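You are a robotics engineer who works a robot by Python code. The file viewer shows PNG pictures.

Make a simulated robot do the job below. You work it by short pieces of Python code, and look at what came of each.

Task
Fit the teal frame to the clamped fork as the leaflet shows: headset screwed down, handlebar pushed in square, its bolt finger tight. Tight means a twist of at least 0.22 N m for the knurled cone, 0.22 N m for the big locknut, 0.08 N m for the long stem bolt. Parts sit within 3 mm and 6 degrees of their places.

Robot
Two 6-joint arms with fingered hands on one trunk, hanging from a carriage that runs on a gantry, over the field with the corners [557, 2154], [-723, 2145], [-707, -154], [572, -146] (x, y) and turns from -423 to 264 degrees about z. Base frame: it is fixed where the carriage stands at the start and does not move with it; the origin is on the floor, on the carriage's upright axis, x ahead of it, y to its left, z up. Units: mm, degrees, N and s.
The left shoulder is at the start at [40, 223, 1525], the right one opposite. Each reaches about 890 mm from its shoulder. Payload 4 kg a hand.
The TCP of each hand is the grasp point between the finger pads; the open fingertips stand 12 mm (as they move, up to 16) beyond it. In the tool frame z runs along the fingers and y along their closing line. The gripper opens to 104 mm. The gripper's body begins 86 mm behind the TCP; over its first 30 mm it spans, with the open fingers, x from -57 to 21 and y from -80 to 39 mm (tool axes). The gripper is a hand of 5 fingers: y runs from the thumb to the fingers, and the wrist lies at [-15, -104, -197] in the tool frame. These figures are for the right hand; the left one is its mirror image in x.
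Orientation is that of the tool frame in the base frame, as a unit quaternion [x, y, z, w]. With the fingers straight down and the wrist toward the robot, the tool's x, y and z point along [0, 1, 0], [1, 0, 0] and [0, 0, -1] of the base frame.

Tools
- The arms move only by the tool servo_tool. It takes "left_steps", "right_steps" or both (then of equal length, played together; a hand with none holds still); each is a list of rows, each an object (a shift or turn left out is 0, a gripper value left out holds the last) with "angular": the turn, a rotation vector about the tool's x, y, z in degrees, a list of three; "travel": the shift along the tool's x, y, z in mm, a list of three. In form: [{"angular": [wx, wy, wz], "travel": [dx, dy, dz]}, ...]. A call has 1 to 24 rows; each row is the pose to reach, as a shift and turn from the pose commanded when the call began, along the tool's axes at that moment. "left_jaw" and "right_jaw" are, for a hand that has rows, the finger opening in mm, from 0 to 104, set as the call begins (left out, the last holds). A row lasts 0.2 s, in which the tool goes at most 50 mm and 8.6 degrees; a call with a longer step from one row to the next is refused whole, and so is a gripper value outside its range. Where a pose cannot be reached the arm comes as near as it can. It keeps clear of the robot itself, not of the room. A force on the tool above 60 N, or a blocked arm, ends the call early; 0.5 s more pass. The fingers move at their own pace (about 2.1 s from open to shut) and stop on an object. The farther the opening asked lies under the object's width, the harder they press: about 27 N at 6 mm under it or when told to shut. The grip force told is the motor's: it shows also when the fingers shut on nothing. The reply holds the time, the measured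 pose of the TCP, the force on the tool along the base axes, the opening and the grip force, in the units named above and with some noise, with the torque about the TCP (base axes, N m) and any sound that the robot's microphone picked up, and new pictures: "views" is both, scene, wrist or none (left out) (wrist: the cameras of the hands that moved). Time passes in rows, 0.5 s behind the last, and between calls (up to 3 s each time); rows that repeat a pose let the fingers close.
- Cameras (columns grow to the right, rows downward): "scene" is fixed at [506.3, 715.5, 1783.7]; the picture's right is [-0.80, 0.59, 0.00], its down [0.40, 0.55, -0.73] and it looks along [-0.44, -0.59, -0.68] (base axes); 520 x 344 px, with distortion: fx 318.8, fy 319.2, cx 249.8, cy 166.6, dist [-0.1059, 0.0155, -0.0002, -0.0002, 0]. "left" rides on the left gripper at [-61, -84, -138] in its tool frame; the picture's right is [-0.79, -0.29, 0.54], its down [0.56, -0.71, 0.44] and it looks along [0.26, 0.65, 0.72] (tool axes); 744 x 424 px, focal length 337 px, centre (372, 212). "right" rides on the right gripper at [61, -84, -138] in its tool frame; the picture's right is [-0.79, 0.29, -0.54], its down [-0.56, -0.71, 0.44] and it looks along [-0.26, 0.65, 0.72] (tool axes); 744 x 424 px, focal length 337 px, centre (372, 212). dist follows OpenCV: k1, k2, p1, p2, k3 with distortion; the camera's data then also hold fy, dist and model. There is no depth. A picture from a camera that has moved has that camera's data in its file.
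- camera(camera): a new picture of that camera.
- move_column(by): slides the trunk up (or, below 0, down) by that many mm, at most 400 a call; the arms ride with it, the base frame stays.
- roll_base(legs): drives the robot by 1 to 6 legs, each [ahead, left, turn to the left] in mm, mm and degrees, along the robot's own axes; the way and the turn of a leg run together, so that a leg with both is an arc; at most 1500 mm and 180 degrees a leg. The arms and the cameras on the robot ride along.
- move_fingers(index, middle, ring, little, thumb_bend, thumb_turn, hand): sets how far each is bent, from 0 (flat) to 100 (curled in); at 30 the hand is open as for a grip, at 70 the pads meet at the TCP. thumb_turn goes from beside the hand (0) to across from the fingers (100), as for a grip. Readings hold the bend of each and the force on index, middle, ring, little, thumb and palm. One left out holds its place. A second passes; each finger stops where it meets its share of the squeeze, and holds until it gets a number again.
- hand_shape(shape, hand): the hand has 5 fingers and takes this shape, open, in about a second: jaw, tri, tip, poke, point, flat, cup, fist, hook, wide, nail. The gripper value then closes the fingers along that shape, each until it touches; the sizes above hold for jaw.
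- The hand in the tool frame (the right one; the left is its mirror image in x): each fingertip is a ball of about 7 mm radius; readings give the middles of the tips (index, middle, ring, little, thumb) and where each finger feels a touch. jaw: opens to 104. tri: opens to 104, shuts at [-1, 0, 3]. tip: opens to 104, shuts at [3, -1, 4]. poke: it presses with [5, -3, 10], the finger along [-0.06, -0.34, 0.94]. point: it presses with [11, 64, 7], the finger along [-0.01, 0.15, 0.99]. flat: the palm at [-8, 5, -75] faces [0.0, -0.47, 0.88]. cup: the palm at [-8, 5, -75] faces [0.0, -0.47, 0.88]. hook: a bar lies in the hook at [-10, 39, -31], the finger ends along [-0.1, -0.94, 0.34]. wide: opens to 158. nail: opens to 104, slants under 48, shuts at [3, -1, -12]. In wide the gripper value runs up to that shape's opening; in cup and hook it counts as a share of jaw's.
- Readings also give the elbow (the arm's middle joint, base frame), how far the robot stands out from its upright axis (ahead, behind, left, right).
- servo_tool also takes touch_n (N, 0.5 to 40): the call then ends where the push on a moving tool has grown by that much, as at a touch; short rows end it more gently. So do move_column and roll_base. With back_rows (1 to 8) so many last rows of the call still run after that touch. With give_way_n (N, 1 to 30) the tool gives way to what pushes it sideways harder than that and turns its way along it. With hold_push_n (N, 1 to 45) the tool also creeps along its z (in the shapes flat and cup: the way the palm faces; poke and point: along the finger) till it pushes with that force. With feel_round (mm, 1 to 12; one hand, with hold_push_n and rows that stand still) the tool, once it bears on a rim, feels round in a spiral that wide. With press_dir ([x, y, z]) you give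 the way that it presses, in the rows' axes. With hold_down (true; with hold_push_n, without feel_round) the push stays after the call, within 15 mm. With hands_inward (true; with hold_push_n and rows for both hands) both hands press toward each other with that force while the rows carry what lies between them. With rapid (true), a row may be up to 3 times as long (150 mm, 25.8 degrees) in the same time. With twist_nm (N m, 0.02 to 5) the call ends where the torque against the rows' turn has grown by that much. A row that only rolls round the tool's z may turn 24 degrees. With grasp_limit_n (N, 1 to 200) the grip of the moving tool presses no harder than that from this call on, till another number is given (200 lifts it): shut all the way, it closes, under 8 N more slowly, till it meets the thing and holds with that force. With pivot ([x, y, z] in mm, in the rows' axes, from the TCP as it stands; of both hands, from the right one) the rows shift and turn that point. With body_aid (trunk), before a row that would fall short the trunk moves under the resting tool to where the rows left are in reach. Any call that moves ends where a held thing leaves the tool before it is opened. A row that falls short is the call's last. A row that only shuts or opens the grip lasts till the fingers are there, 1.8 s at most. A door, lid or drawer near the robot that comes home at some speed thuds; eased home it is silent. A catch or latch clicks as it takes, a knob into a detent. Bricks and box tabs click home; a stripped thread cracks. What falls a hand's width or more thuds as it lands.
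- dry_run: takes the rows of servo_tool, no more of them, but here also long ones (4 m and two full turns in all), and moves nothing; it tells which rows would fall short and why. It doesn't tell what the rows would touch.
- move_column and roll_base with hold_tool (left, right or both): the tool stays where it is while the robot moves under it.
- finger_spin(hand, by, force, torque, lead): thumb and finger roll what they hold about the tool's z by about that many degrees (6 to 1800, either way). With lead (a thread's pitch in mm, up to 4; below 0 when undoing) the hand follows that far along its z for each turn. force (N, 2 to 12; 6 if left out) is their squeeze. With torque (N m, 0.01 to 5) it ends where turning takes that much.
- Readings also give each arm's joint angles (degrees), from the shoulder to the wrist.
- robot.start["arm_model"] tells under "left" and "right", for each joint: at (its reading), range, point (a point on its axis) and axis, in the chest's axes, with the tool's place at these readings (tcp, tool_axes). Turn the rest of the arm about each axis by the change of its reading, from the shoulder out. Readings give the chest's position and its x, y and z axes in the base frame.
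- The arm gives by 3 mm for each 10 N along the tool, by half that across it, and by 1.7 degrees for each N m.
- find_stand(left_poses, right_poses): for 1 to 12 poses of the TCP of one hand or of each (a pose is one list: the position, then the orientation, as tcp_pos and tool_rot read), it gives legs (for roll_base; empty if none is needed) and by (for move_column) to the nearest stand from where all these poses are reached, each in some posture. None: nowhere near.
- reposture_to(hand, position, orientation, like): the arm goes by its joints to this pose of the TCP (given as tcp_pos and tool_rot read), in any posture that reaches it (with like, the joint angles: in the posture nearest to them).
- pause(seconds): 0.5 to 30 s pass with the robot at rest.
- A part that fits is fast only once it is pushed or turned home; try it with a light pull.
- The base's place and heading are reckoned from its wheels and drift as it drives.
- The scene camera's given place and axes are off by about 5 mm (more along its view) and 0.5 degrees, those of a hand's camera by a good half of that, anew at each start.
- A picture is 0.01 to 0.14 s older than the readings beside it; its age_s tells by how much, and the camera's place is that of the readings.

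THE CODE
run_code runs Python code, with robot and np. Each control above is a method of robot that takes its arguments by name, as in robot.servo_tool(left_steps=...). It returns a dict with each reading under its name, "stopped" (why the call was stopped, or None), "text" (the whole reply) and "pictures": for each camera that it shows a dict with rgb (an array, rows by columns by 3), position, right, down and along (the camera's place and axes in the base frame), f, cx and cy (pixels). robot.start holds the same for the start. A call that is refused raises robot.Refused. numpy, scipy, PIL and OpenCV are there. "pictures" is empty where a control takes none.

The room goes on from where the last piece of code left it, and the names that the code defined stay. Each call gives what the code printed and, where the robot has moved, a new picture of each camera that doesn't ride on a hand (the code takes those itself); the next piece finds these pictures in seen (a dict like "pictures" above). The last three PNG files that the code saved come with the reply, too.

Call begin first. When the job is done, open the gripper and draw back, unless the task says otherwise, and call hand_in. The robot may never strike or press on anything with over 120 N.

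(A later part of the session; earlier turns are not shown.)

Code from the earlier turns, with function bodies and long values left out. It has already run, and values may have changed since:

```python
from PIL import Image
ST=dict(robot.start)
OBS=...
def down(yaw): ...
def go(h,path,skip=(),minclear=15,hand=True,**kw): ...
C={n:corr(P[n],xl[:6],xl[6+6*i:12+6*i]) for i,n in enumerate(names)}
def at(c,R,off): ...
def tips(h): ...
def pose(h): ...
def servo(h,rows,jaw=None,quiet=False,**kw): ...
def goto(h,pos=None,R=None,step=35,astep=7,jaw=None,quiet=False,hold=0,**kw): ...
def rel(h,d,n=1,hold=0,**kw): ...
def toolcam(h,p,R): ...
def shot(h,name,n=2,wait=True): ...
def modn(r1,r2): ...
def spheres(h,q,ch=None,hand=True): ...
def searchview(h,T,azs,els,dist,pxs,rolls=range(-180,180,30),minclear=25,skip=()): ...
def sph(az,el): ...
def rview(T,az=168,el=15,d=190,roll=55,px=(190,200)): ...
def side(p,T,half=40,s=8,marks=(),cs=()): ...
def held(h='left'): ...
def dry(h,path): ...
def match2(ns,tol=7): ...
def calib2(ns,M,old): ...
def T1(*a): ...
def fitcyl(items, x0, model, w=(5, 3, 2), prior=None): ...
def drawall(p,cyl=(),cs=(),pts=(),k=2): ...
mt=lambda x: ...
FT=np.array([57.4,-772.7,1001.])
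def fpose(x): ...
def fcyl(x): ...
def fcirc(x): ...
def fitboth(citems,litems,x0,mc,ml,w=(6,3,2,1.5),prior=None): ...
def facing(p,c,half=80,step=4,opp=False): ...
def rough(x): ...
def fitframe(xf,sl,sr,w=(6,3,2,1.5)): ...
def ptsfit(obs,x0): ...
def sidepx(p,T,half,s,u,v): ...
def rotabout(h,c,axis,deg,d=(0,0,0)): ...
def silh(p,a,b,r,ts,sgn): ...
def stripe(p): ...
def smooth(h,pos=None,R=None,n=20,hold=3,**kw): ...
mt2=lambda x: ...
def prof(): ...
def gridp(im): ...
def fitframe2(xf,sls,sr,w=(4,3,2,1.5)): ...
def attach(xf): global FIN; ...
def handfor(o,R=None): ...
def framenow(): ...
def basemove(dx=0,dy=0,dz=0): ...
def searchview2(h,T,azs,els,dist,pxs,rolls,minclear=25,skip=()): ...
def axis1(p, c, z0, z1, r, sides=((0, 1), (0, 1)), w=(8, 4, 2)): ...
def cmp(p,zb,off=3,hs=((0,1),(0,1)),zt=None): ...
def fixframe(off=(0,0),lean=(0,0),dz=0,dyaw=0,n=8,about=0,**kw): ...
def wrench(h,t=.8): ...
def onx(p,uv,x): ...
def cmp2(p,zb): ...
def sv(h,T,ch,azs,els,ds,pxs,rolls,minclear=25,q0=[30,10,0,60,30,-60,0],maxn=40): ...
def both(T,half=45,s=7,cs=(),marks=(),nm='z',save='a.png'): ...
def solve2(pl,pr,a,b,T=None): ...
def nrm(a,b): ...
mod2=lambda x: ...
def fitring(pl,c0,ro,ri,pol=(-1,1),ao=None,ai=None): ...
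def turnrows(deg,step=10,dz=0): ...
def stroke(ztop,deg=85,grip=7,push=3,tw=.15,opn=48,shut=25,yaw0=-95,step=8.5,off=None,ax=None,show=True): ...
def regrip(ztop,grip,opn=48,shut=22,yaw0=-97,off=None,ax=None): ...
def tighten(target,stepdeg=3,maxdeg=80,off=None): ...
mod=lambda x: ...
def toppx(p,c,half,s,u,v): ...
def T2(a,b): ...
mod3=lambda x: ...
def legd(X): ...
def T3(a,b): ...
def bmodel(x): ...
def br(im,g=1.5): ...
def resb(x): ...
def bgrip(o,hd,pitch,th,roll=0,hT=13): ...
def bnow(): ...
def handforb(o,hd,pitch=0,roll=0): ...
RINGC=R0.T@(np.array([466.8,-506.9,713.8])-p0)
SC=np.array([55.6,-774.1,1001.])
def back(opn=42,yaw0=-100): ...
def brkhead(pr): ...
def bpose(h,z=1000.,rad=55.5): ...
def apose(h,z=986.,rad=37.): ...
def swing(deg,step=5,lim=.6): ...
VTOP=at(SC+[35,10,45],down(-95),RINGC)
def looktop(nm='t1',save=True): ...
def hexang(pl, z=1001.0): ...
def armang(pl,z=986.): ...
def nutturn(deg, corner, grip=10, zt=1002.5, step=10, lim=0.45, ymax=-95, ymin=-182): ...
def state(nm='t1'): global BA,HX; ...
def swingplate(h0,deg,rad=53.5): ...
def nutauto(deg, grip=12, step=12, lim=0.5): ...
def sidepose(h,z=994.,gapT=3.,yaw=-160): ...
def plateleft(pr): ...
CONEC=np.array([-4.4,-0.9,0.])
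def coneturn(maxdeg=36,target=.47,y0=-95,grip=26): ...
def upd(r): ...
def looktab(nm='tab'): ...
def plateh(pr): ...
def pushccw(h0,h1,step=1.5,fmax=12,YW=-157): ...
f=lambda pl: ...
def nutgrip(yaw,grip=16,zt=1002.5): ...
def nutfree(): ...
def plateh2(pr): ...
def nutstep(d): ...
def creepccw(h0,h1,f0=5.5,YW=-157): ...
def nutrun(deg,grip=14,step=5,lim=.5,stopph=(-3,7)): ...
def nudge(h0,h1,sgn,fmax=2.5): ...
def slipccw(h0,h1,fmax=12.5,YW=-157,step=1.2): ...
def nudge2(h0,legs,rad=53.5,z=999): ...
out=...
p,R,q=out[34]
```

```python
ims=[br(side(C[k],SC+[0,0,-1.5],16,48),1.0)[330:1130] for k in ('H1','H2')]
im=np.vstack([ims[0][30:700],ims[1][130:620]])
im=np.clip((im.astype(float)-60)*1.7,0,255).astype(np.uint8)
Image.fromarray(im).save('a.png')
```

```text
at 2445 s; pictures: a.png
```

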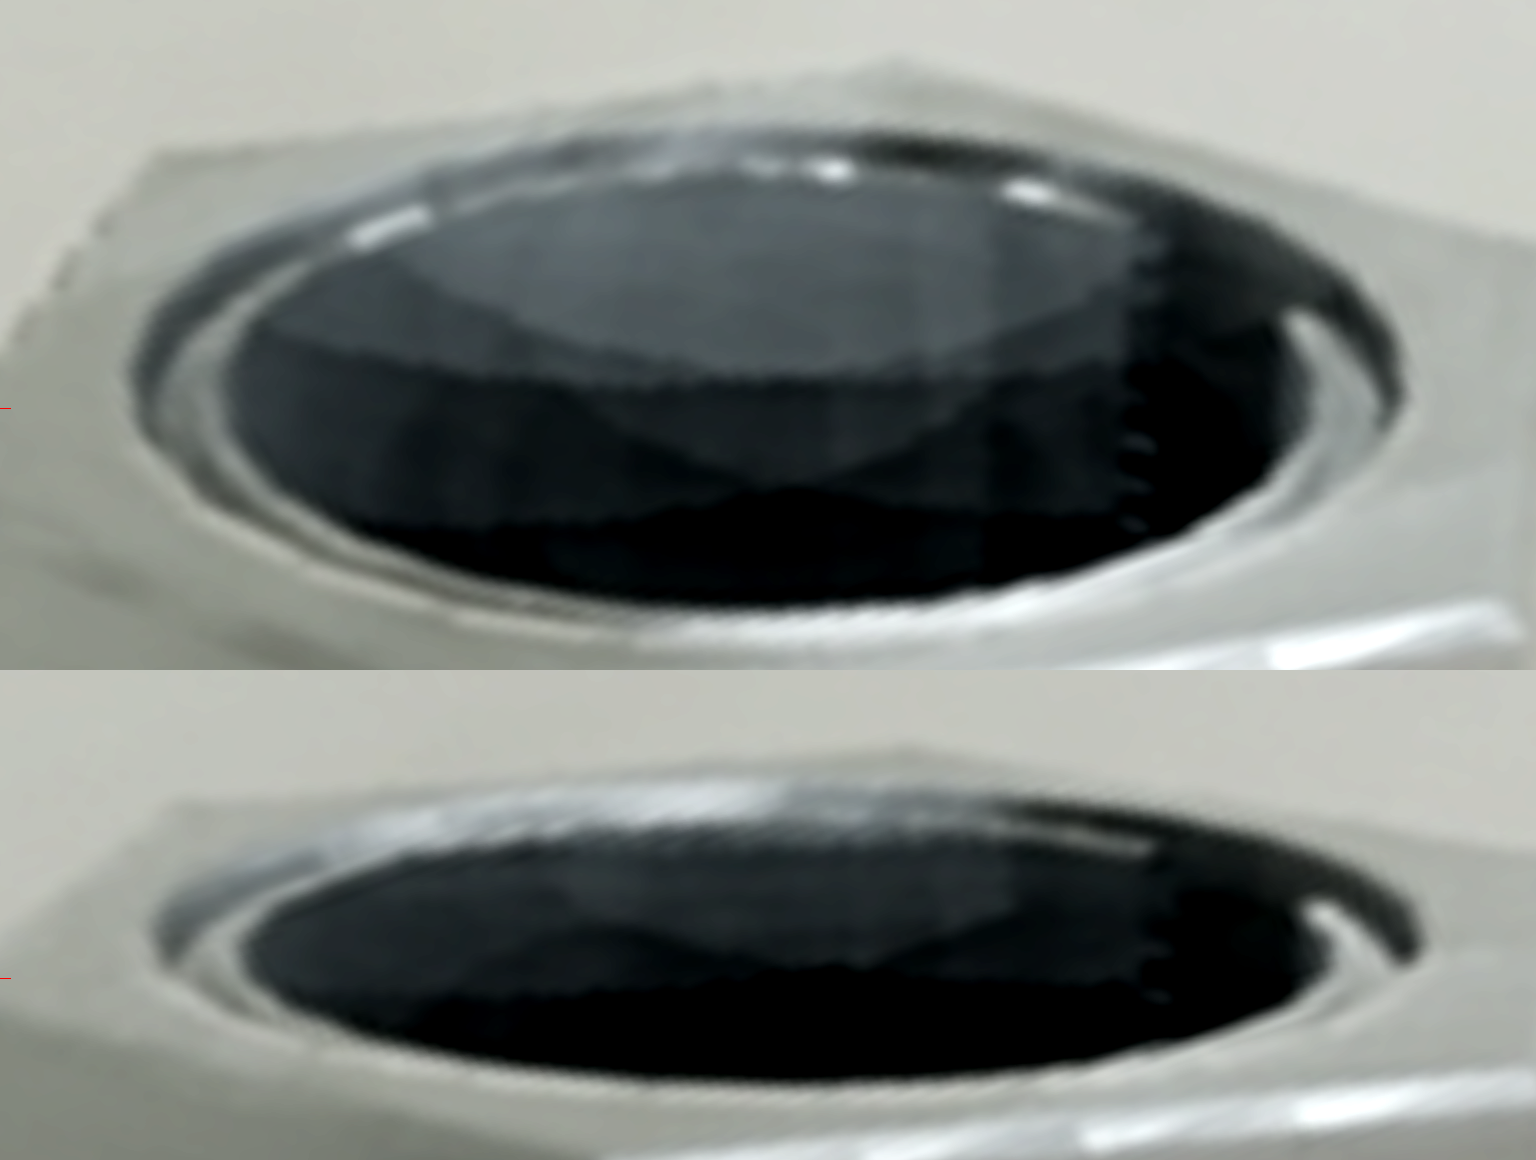

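```python
p,R=pose('left')
r=go('left',[(p+[10,10,30],R),(VTOP[0]+[0,0,20],VTOP[1]),VTOP],step=20,minclear=12)
state();print(plateh(C['t1r']))
nutrun(-60,grip=12,step=8,stopph=(-50,50))
nutrun(-60,grip=12,step=8,stopph=(-50,50))
```

```text
check left err 0.0 margin 20 dq 23 clear (27, 'brk', 'f4') q [ 37.  -3.   0.  93.  -0. -93.  -4.]
t 2449.7 stopped: None
  left [93.9, -765.5, 1044.0] [0.999, -0.043, 0.0, 0.003] F [0.2, -0.5, -0.6] T [0.0, -0.01, -0.01] gap 39.1 gf 0.1 ff [0.1, 0.0, 0.0, 0.0, 0.1, 0.1] J [36.4, -3.2, 0.0, 93.1, -0.1, -92.4, -4.1]
hex [  55.78 -774.09   48.69] arm [np.float64(17.5), np.float64(17.0), np.float64(17.5)]
16.4
gap 27.1 F [-0.5, 0.5, -0.5] [[-7.3, 14.5, 4.7], None, None, None, [0.4, -16.1, 2.7]]
hand -60 [(-0.07, 16.0), (-0.2, 17.6), (-0.12, 19.0), (-0.22, 20.0), (-0.17, 20.8), (-0.12, 21.3), (-0.13, 21.6), (-0.05, 21.8)] gap 24.8
hex [  55.59 -774.27   37.7 ] arm [np.float64(21.0), np.float64(21.0), np.float64(21.0)]
nut moved -49 plate 20.9
gap 25.8 F [-1.0, 1.0, 0.3] [[-5.6, 15.1, 3.7], None, None, None, [-0.1, -16.5, 3.0]]
hand -60 [(-0.09, 21.1), (-0.11, 21.7), (-0.07, 21.9), (-0.08, 22.1), (-0.04, 21.7), (-0.1, 21.4), (-0.06, 21.7), (-0.01, 21.7)] gap 26.1
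hex [  56.43 -773.3    34.05] arm [np.float64(23.0), np.float64(22.5), np.float64(23.0)]
nut moved 4 plate 22.0
at 2491 s; pictures: scene, a.png
```

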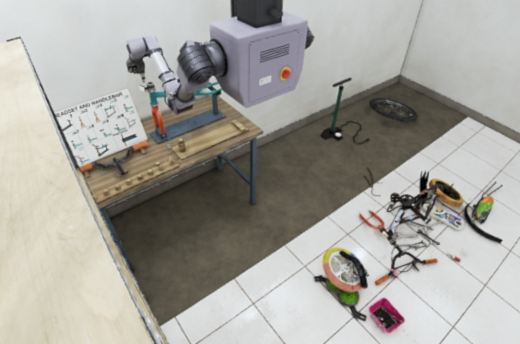

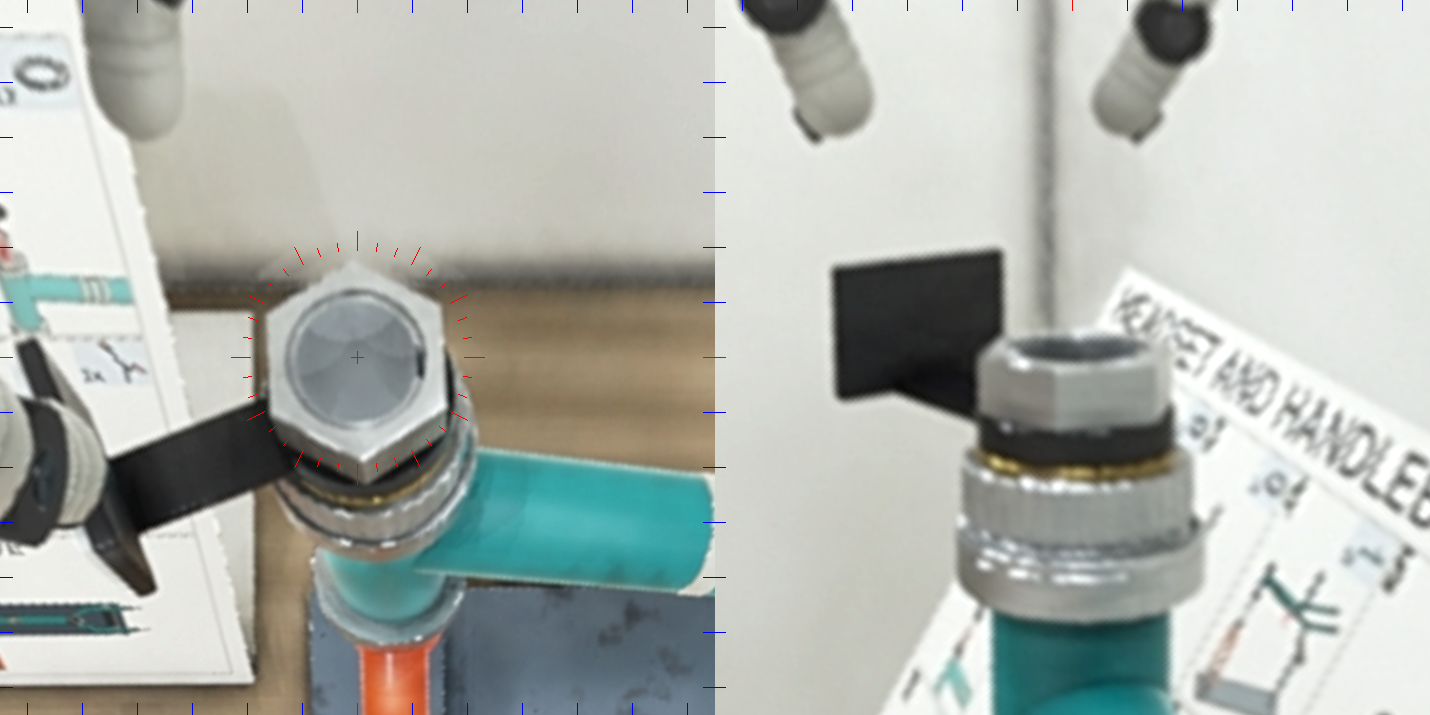

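```python
nutrun(-62,grip=8,step=16,stopph=(-50,50))
nutrun(-62,grip=8,step=16,stopph=(-50,50))
nudge2(plateh(C['t1r']),[(4.5,-1,3)])
```

```text
gap 31.5 F [1.0, -0.5, 0.2] [[-6.2, 16.5, 3.3], None, None, None, [-1.2, -15.8, 2.3]]
hand -62 [(-0.01, 21.6), (-0.05, 22.6), (-0.04, 22.8), (-0.07, 22.6)] gap 31.1
hex [  57.01 -774.32   29.91] arm [np.float64(22.5), np.float64(22.0), np.float64(22.5)]
nut moved 4 plate 22.9
gap 26.4 F [-0.2, 1.0, 0.2] [[-7.9, 14.8, 3.6], None, None, None, [0.1, -16.1, 2.6]]
hand -62 [(-0.04, 23.3), (-0.03, 23.4), (-0.04, 23.8), (-0.04, 24.0)] gap 26.1
hex [  56.55 -774.72   30.07] arm [np.float64(22.5), np.float64(22.5), np.float64(22.5)]
nut moved 0 plate 23.4
-1 [(-0.0, 23.7), (-0.1, 23.8), (0.3, 22.1), (-0.2, 21.2), (0.3, 19.5), (0.2, 19.0), (0.2, 18.1), (0.3, 16.7), (0.1, 14.3), (0.1, 12.9), (0.2, 12.2), (-0.2, 12.2), (0.4, 10.5), (-0.1, 9.8), (-0.1, 8.2), (-0.6, 7.6), (-0.3, 6.3), (-0.3, 5.6), (0.2, 4.2)]
hex [  56.26 -773.92   30.1 ] arm [np.float64(5.5), np.float64(5.5), np.float64(5.5)]
4.1
at 2555 s; pictures: scene, a.png
```

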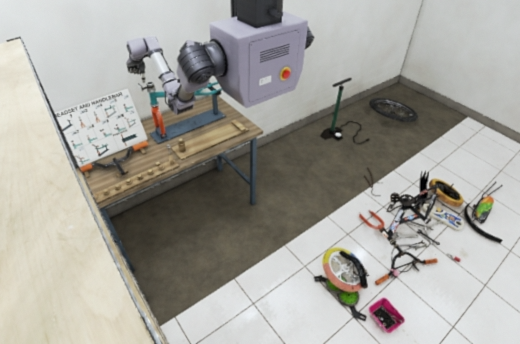

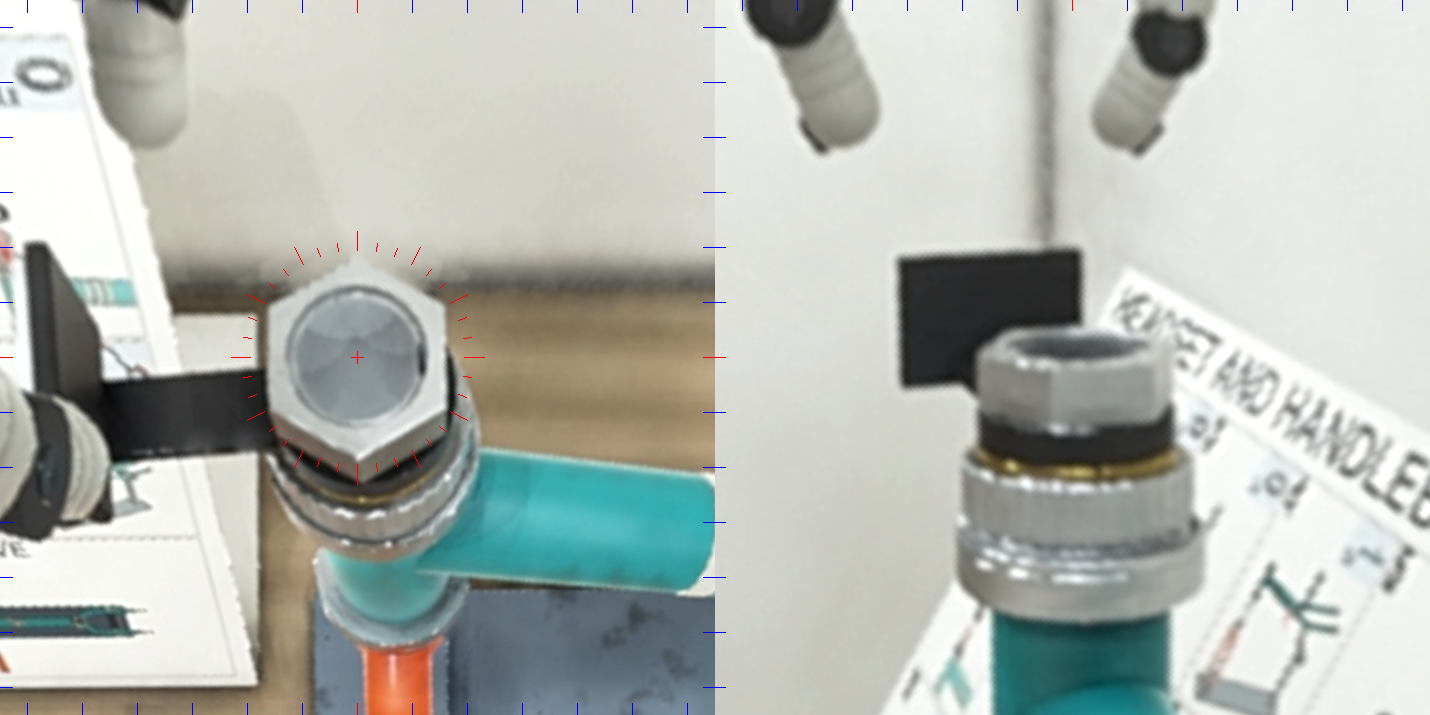

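```python
def conerun(y0,deg,grip=24,step=4,lim=.75):
    r=goto('left',*at([SC[0],SC[1],1035],down(y0),CONEC),step=25,jaw=52,quiet=True)
    r=goto('left',*at([SC[0],SC[1],980.3],down(y0),CONEC),step=5,touch_n=2.5,hold=1,quiet=True)
    if r['stopped']:
        print('stopped',r['left_ft_force']);rel('left',[0,0,50],n=6,quiet=True);return
    r=rel('left',[0,0,0],n=1,hold=3,jaw=25,grasp_limit_n=grip,quiet=True);print('gap',r['left_finger_gap'],r['left_ft_force'],r.get('left_touch'))
    n=int(np.ceil(abs(deg)/step));out=[];shot('right','cA',n=4,wait=False)
    for i in range(n):
        r=servo('left',turnrows(deg/n,8),pivot=(CONEC+[0,0,5.]).tolist(),quiet=True)
        F,T=wrench('left',.5);p0,R0=pose('left');tz=T[2]+np.cross((p0-SC)/1000,F)[2];out.append(round(float(tz),2))
        if abs(tz)>lim or np.linalg.norm(F)>10: break
    print('hand',round(deg/n*len(out)),out,'F',F,'gap',ST['left_finger_gap'],ST.get('left_touch'));shot('right','cB',n=4,wait=False)
    Image.fromarray(np.hstack([br(side(C[k],FT+[0,0,-14],40,9),1.1) for k in ('cA','cB')])).save('b.png')
    r=servo('left',turnrows(-np.sign(deg)*min(6,abs(tz)*12+.1),4),pivot=(CONEC+[0,0,5.]).tolist(),quiet=True)
    r=rel('left',[0,0,0],n=1,hold=2,jaw=52,quiet=True)
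    r=rel('left',[0,0,55],n=6,touch_n=4,quiet=True)
print(CONEC)
conerun(-127,-34)
```

```text
[-4.4 -0.9  0. ]
gap 33.2 [-0.7, 2.4, -0.6] [[-6.5, 20.7, 4.1], None, None, None, [0.1, -20.9, 3.3]]
hand -34 [0.02, -0.22, -0.29, -0.39, -0.34, -0.31, -0.3, -0.3, -0.24] F [ 2.7  -0.8  -0.48] gap 32.0 [[-6.6, 19.4, 3.7], None, None, None, [-0.4, -20.7, 3.7]]
at 2577 s; pictures: scene, b.png
```

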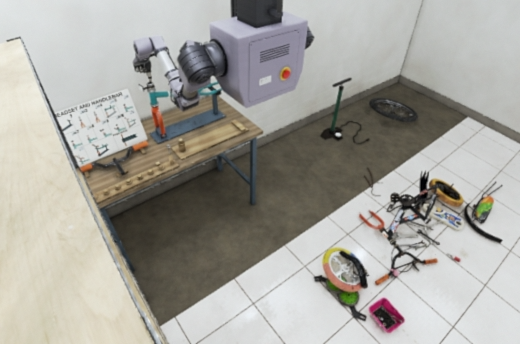

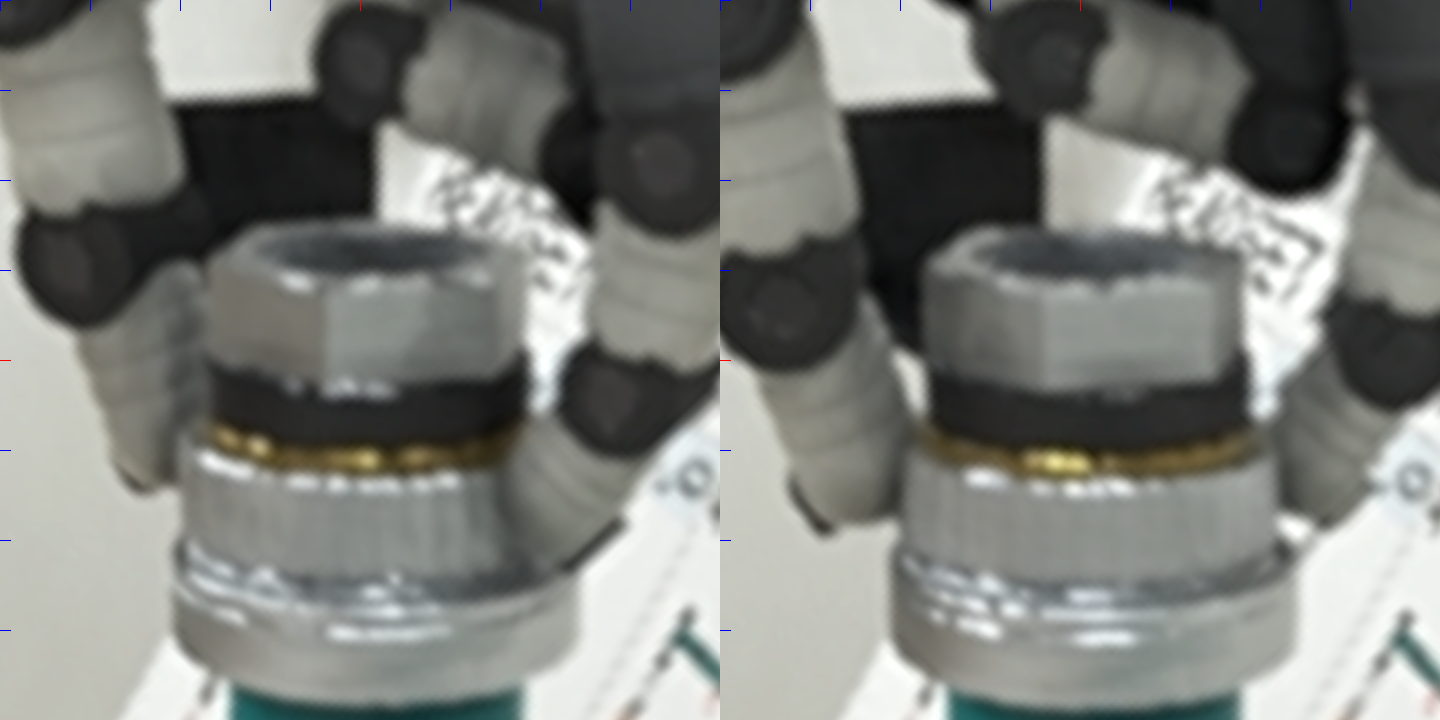

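```python
conerun(-122,-30,grip=22)
conerun(-122,-30,grip=20)
```

```text
gap 33.7 [-1.2, 0.6, -1.1] [[-7.4, 19.3, 3.7], None, None, None, [-0.7, -20.6, 3.4]]
hand -30 [-0.12, -0.28, -0.27, -0.27, -0.25, -0.25, -0.24, -0.2] F [-1.83  1.49  0.26] gap 33.6 [[-7.6, 19.3, 3.7], None, None, None, [-1.7, -22.4, 2.5]]
gap 37.3 [0.3, 1.5, 0.0] [[-6.3, 18.8, 4.0], None, None, None, [-1.5, -21.2, 3.3]]
hand -30 [-0.18, -0.19, -0.21, -0.16, -0.16, -0.09, -0.13, -0.14] F [ 0.06 -0.3  -0.14] gap 33.2 [[-5.7, 19.5, 4.0], None, None, None, [-1.1, -21.8, 3.1]]
at 2617 s; pictures: scene, b.png
```

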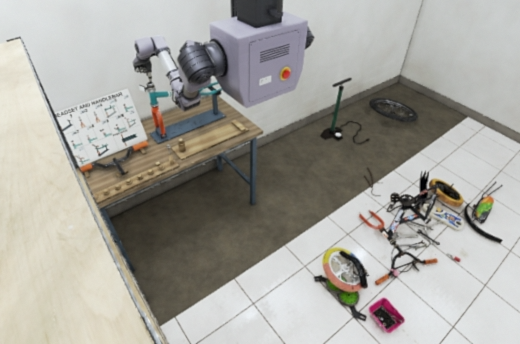

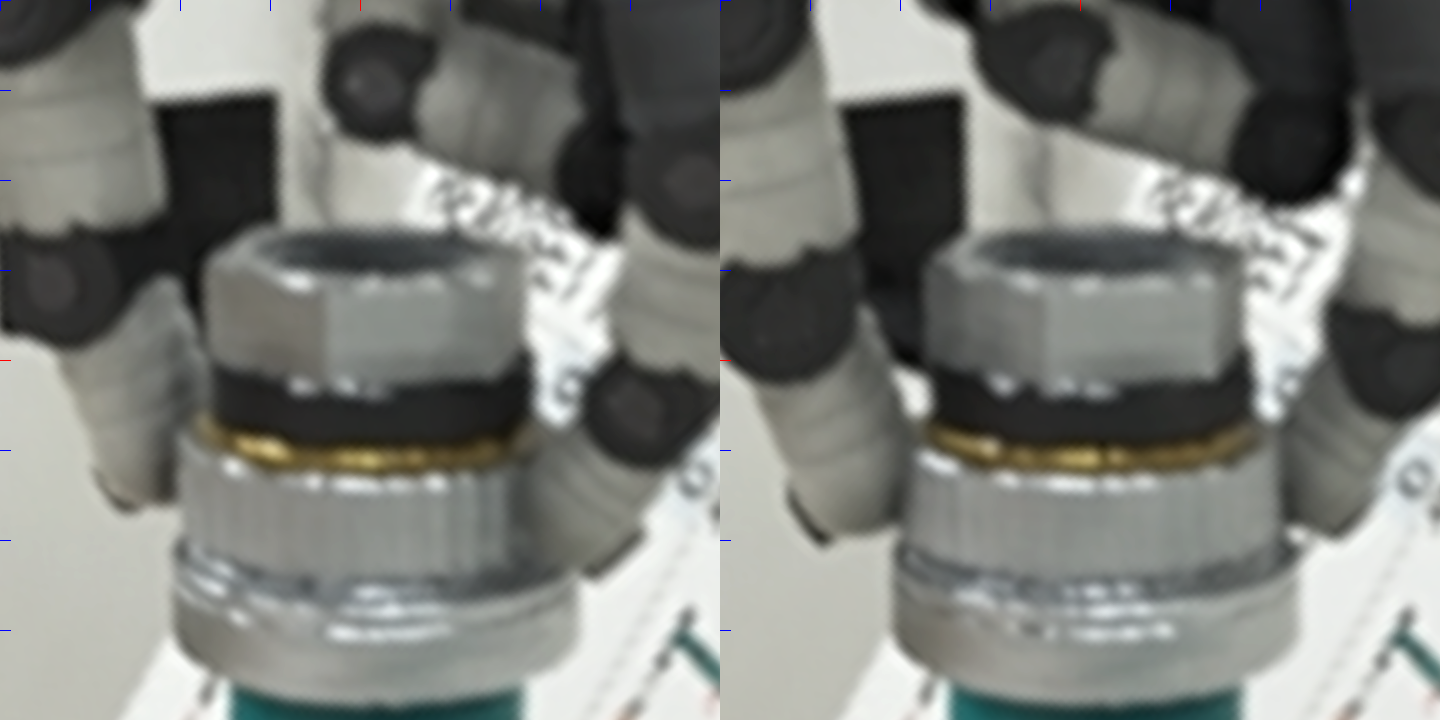

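```python
r=rel('left',[0,0,0],n=1,hold=1,jaw=40,quiet=True)
state();h=plateh(C['t1r']);print(h)
nudge2(h,[(3,-1,3)])
conerun(-94,34,grip=22,step=6,lim=.5)
conerun(-94,34,grip=24,step=6,lim=.5)
```

```text
hex [  56.17 -774.08   28.56] arm [np.float64(22.0), np.float64(22.0), np.float64(22.0)]
21.6
-1 [(0.3, 22.4), (0.2, 21.8), (0.3, 19.9), (-0.2, 17.7), (-0.4, 17.1), (0.1, 16.3), (-0.3, 15.6), (-0.2, 14.7), (-0.0, 13.2), (0.1, 12.6), (0.4, 11.0), (-0.3, 10.2), (-0.4, 7.9), (-0.1, 7.3), (0.0, 6.3), (0.1, 5.6), (-0.2, 3.1), (-0.0, 2.8)]
hex [  55.8  -773.55   33.96] arm [np.float64(5.0), np.float64(4.5), np.float64(4.0)]
2.7
gap 33.6 [-1.7, -0.1, -0.4] [[-6.6, 20.5, 4.0], None, None, None, [-0.3, -20.6, 3.6]]
hand 34 [0.1, 0.2, 0.1, -0.0, 0.13, 0.13] F [ 0.93 -1.41  3.01] gap 27.9 [[-7.0, 21.4, 3.9], None, None, None, [0.2, -21.2, 3.1]]
gap 32.6 [-1.5, -1.9, -0.1] [[-6.5, 19.7, 4.4], None, None, None, [1.1, -19.9, 2.1]]
hand 34 [0.24, 0.02, 0.19, 0.12, 0.11, 0.15] F [ 0.14 -1.32  2.38] gap 27.2 [[-7.2, 18.6, 5.5], None, None, None, [0.8, -22.1, 3.8]]
at 2686 s; pictures: scene, a.png, b.png
```

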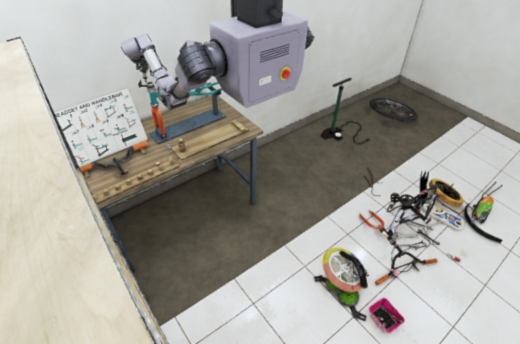

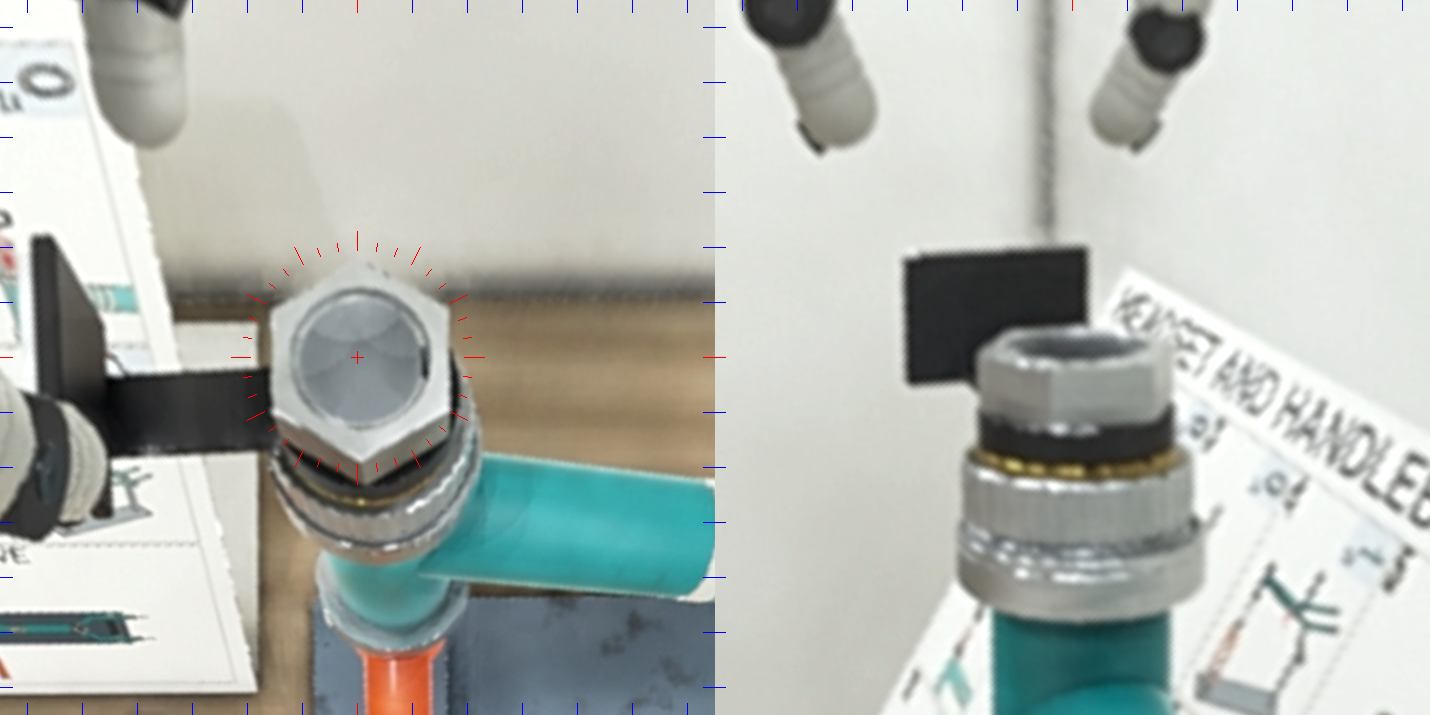

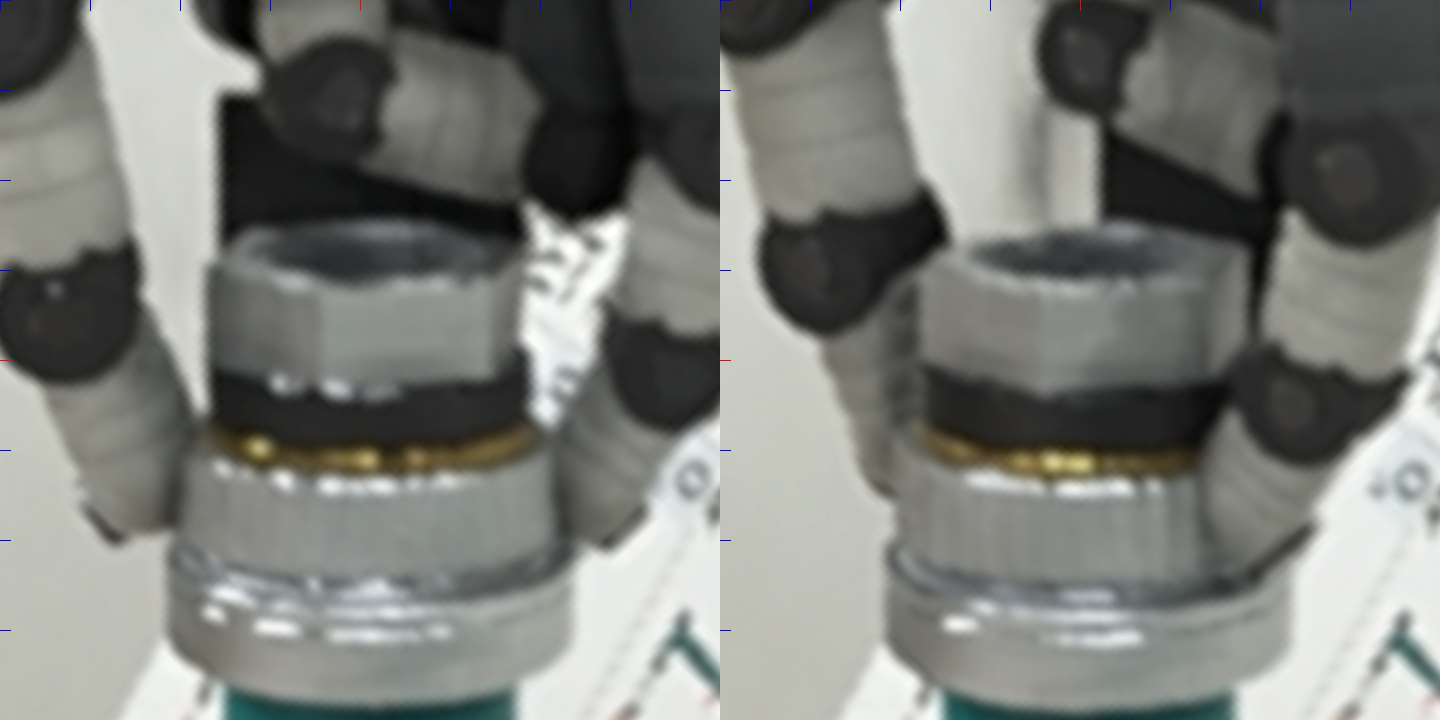

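```python
r=rel('left',[0,0,0],n=1,hold=1,jaw=40,quiet=True)
state();h=plateh(C['t1r']);print(h)
im=looktab();C['tabF']=C['tab']
Image.fromarray(np.hstack([f(C['tabA']),f(C['tabF'])])).save('b.png')
r=goto('left',*at(SC+[0,0,42],down(-150),RINGC),step=25,quiet=True,jaw=40)
```

```text
hex [  56.4  -773.2    31.66] arm [np.float64(-36.0), np.float64(-36.5), np.float64(-36.5)]
-38.1
at 2695 s; pictures: scene, a.png, b.png
```

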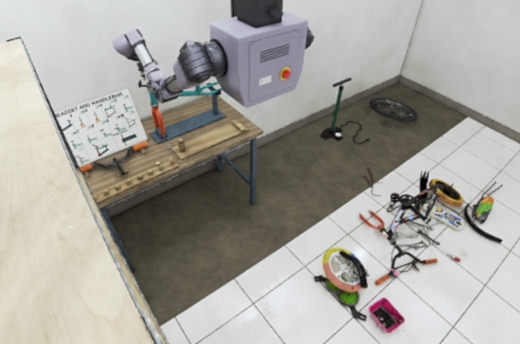

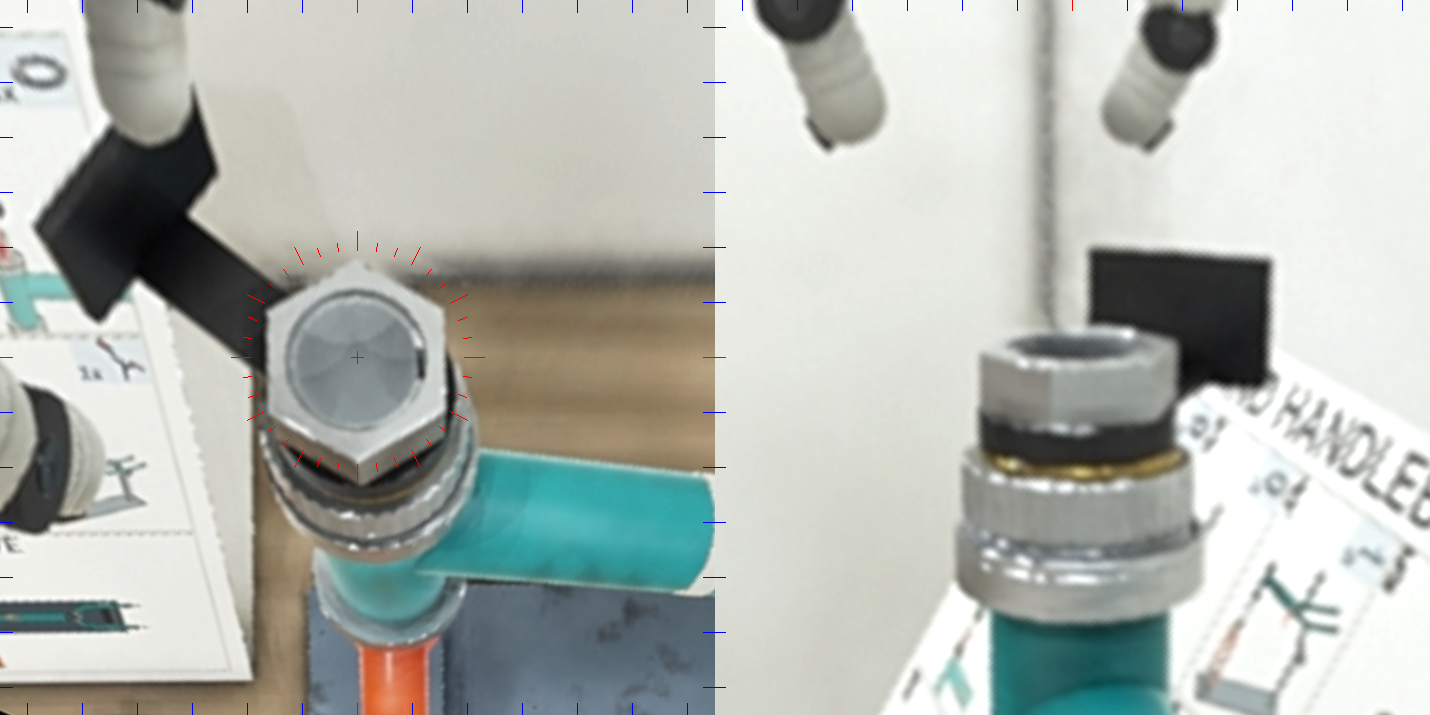

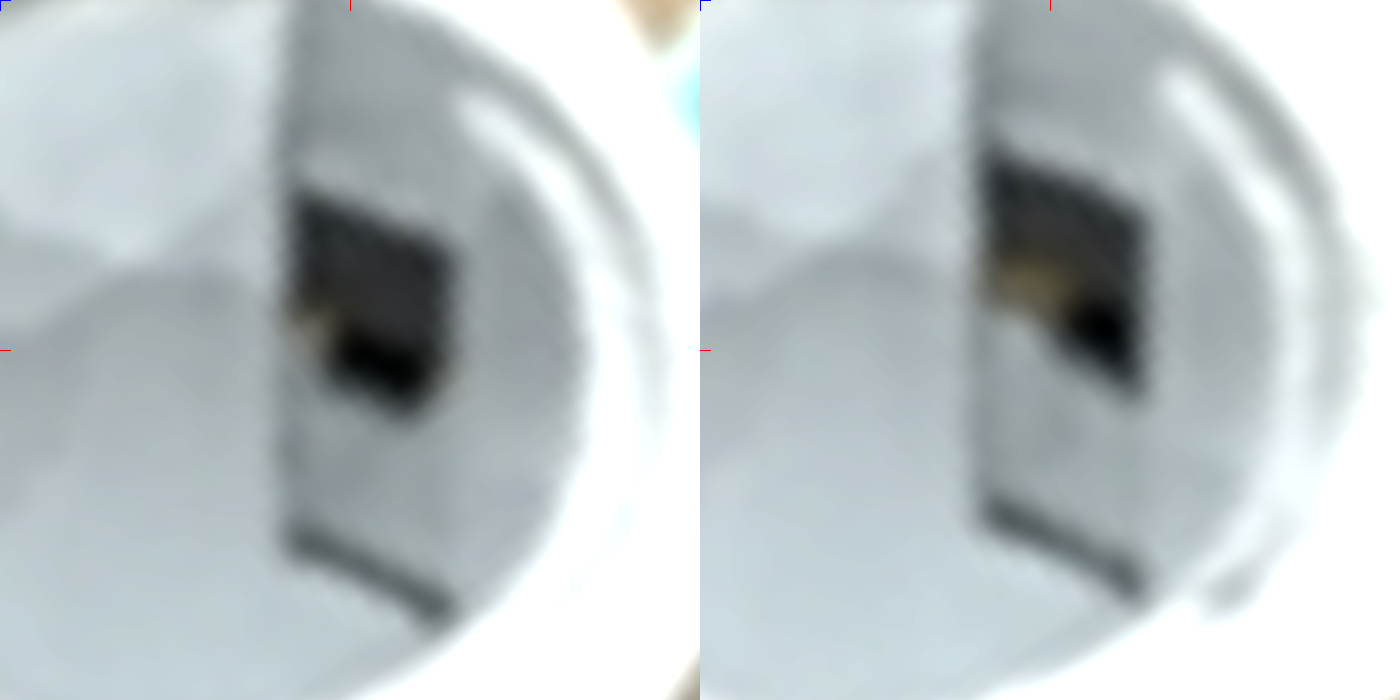

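```python
swingplate(-38,46)
state();h=plateh(C['t1r']);print(h)
def conerun(y0,deg,grip=24,step=4,lim=.75,z=980.3,verb=False):
    r=goto('left',*at([SC[0],SC[1],1035],down(y0),CONEC),step=25,jaw=52,quiet=True)
    r=goto('left',*at([SC[0],SC[1],z],down(y0),CONEC),step=5,touch_n=2.5,hold=1,quiet=True)
    if r['stopped']:
        print('stopped',r['left_ft_force']);rel('left',[0,0,50],n=6,quiet=True);return
    r=rel('left',[0,0,0],n=1,hold=3,jaw=25,grasp_limit_n=grip,quiet=True);print('gap',r['left_finger_gap'],r['left_ft_force'],r.get('left_touch'))
    n=int(np.ceil(abs(deg)/step));out=[];shot('right','cA',n=4,wait=False)
    for i in range(n):
        r=servo('left',turnrows(deg/n,8),pivot=(CONEC+[0,0,5.]).tolist(),quiet=True)
        F,T=wrench('left',.5);p0,R0=pose('left');tz=T[2]+np.cross((p0-SC)/1000,F)[2];out.append(round(float(tz),2))
        if verb: tp=np.array(tips('left'));print(round(tz,2),F,ST['left_finger_gap'],ST['left_finger forces'],ST.get('left_touch'))
        if abs(tz)>lim or np.linalg.norm(F)>10: break
    print('hand',round(deg/n*len(out)),out,'F',F,'gap',ST['left_finger_gap'],ST['left_finger forces']);shot('right','cB',n=4,wait=False)
    Image.fromarray(np.hstack([br(side(C[k],FT+[0,0,-14],40,9),1.1) for k in ('cA','cB')])).save('b.png')
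    r=servo('left',turnrows(-np.sign(deg)*min(6,abs(tz)*12+.1),4),pivot=(CONEC+[0,0,5.]).tolist(),quiet=True)
    r=rel('left',[0,0,0],n=1,hold=2,jaw=52,quiet=True)
    r=rel('left',[0,0,55],n=6,touch_n=4,quiet=True)
conerun(-94,32,grip=14,step=4,lim=.5,verb=True)
```

```text
t 2701.6 stopped: None
  left [113.5, -788.4, 1003.5] [0.998, -0.06, -0.005, 0.009] F [-0.7, 0.1, -0.1] T [-0.01, 0.01, 0.04] gap 43.1 gf 0.1 ff [0.1, 0.1, 0.1, 0.0, 0.0, 0.0] J [36.0, 0.6, 0.0, 85.3, 5.3, -83.5, -5.8]
   est [ 112.69 -789.19 1003.34]
t 2703.9 stopped: None
  left [112.7, -764.1, 1002.9] [0.99, 0.139, -0.008, 0.009] F [0.6, -0.2, -0.8] T [-0.03, 0.0, 0.0] gap 43.1 gf 0.1 ff [0.1, 0.1, 0.1, 0.0, 0.0, 0.0] J [32.1, -5.5, 0.0, 89.2, -14.4, -84.3, 14.0]
   est [ 113.56 -765.23 1002.94]
hex [  55.96 -773.94   28.57] arm [np.float64(8.5), np.float64(8.5), np.float64(8.5)]
7.4
gap 34.9 [0.5, -0.2, 0.1] [[-7.6, 21.4, 4.1], None, None, None, [0.0, -20.8, 4.0]]
0.18 [0.64 1.78 0.39] 34.9 [12.1, 0.0, 0.1, 0.0, 13.8, 0.0] [[-7.2, 20.4, 3.8], None, None, None, [-1.8, -20.5, 2.6]]
0.24 [ 0.45 -0.21  0.48] 34.9 [12.9, 0.0, 0.0, 0.0, 12.6, 0.0] [[-6.8, 20.0, 3.9], None, None, None, [-1.9, -21.3, 3.2]]
0.27 [ 0.02 -0.45 -0.29] 35.1 [13.3, 0.0, 0.0, 0.1, 12.8, 0.0] [[-7.7, 19.6, 4.0], None, None, None, [-1.2, -21.1, 2.7]]
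0.28 [ 0.11 -0.57 -0.14] 35.1 [13.6, 0.0, 0.1, 0.1, 13.4, 0.0] [[-8.1, 21.7, 4.3], None, None, None, [-0.5, -21.4, 3.0]]
0.34 [ 0.07 -0.07 -0.58] 35.0 [14.1, 0.0, 0.0, 0.1, 13.8, 0.1] [[-8.4, 21.1, 4.4], None, None, None, [-0.2, -20.8, 3.1]]
0.32 [-0.03 -0.37 -0.17] 34.9 [14.2, 0.1, 0.0, 0.0, 14.0, 0.0] [[-8.0, 21.1, 3.8], None, None, None, [1.4, -20.8, 3.1]]
0.37 [-0.07 -0.88 -0.15] 35.0 [14.5, 0.1, 0.1, 0.1, 13.7, 0.0] [[-7.9, 20.8, 3.1], None, None, None, [1.3, -20.9, 2.5]]
0.33 [ 0.94 -2.22  0.22] 35.3 [14.9, 0.0, 0.0, 0.0, 13.3, 0.0] [[-7.3, 20.8, 3.9], None, None, None, [-1.0, -21.5, 2.9]]
hand 32 [0.18, 0.24, 0.27, 0.28, 0.34, 0.32, 0.37, 0.33] F [ 0.94 -2.22  0.22] gap 35.3 [14.9, 0.0, 0.0, 0.0, 13.3, 0.0]
at 2728 s; pictures: scene, a.png, b.png
```

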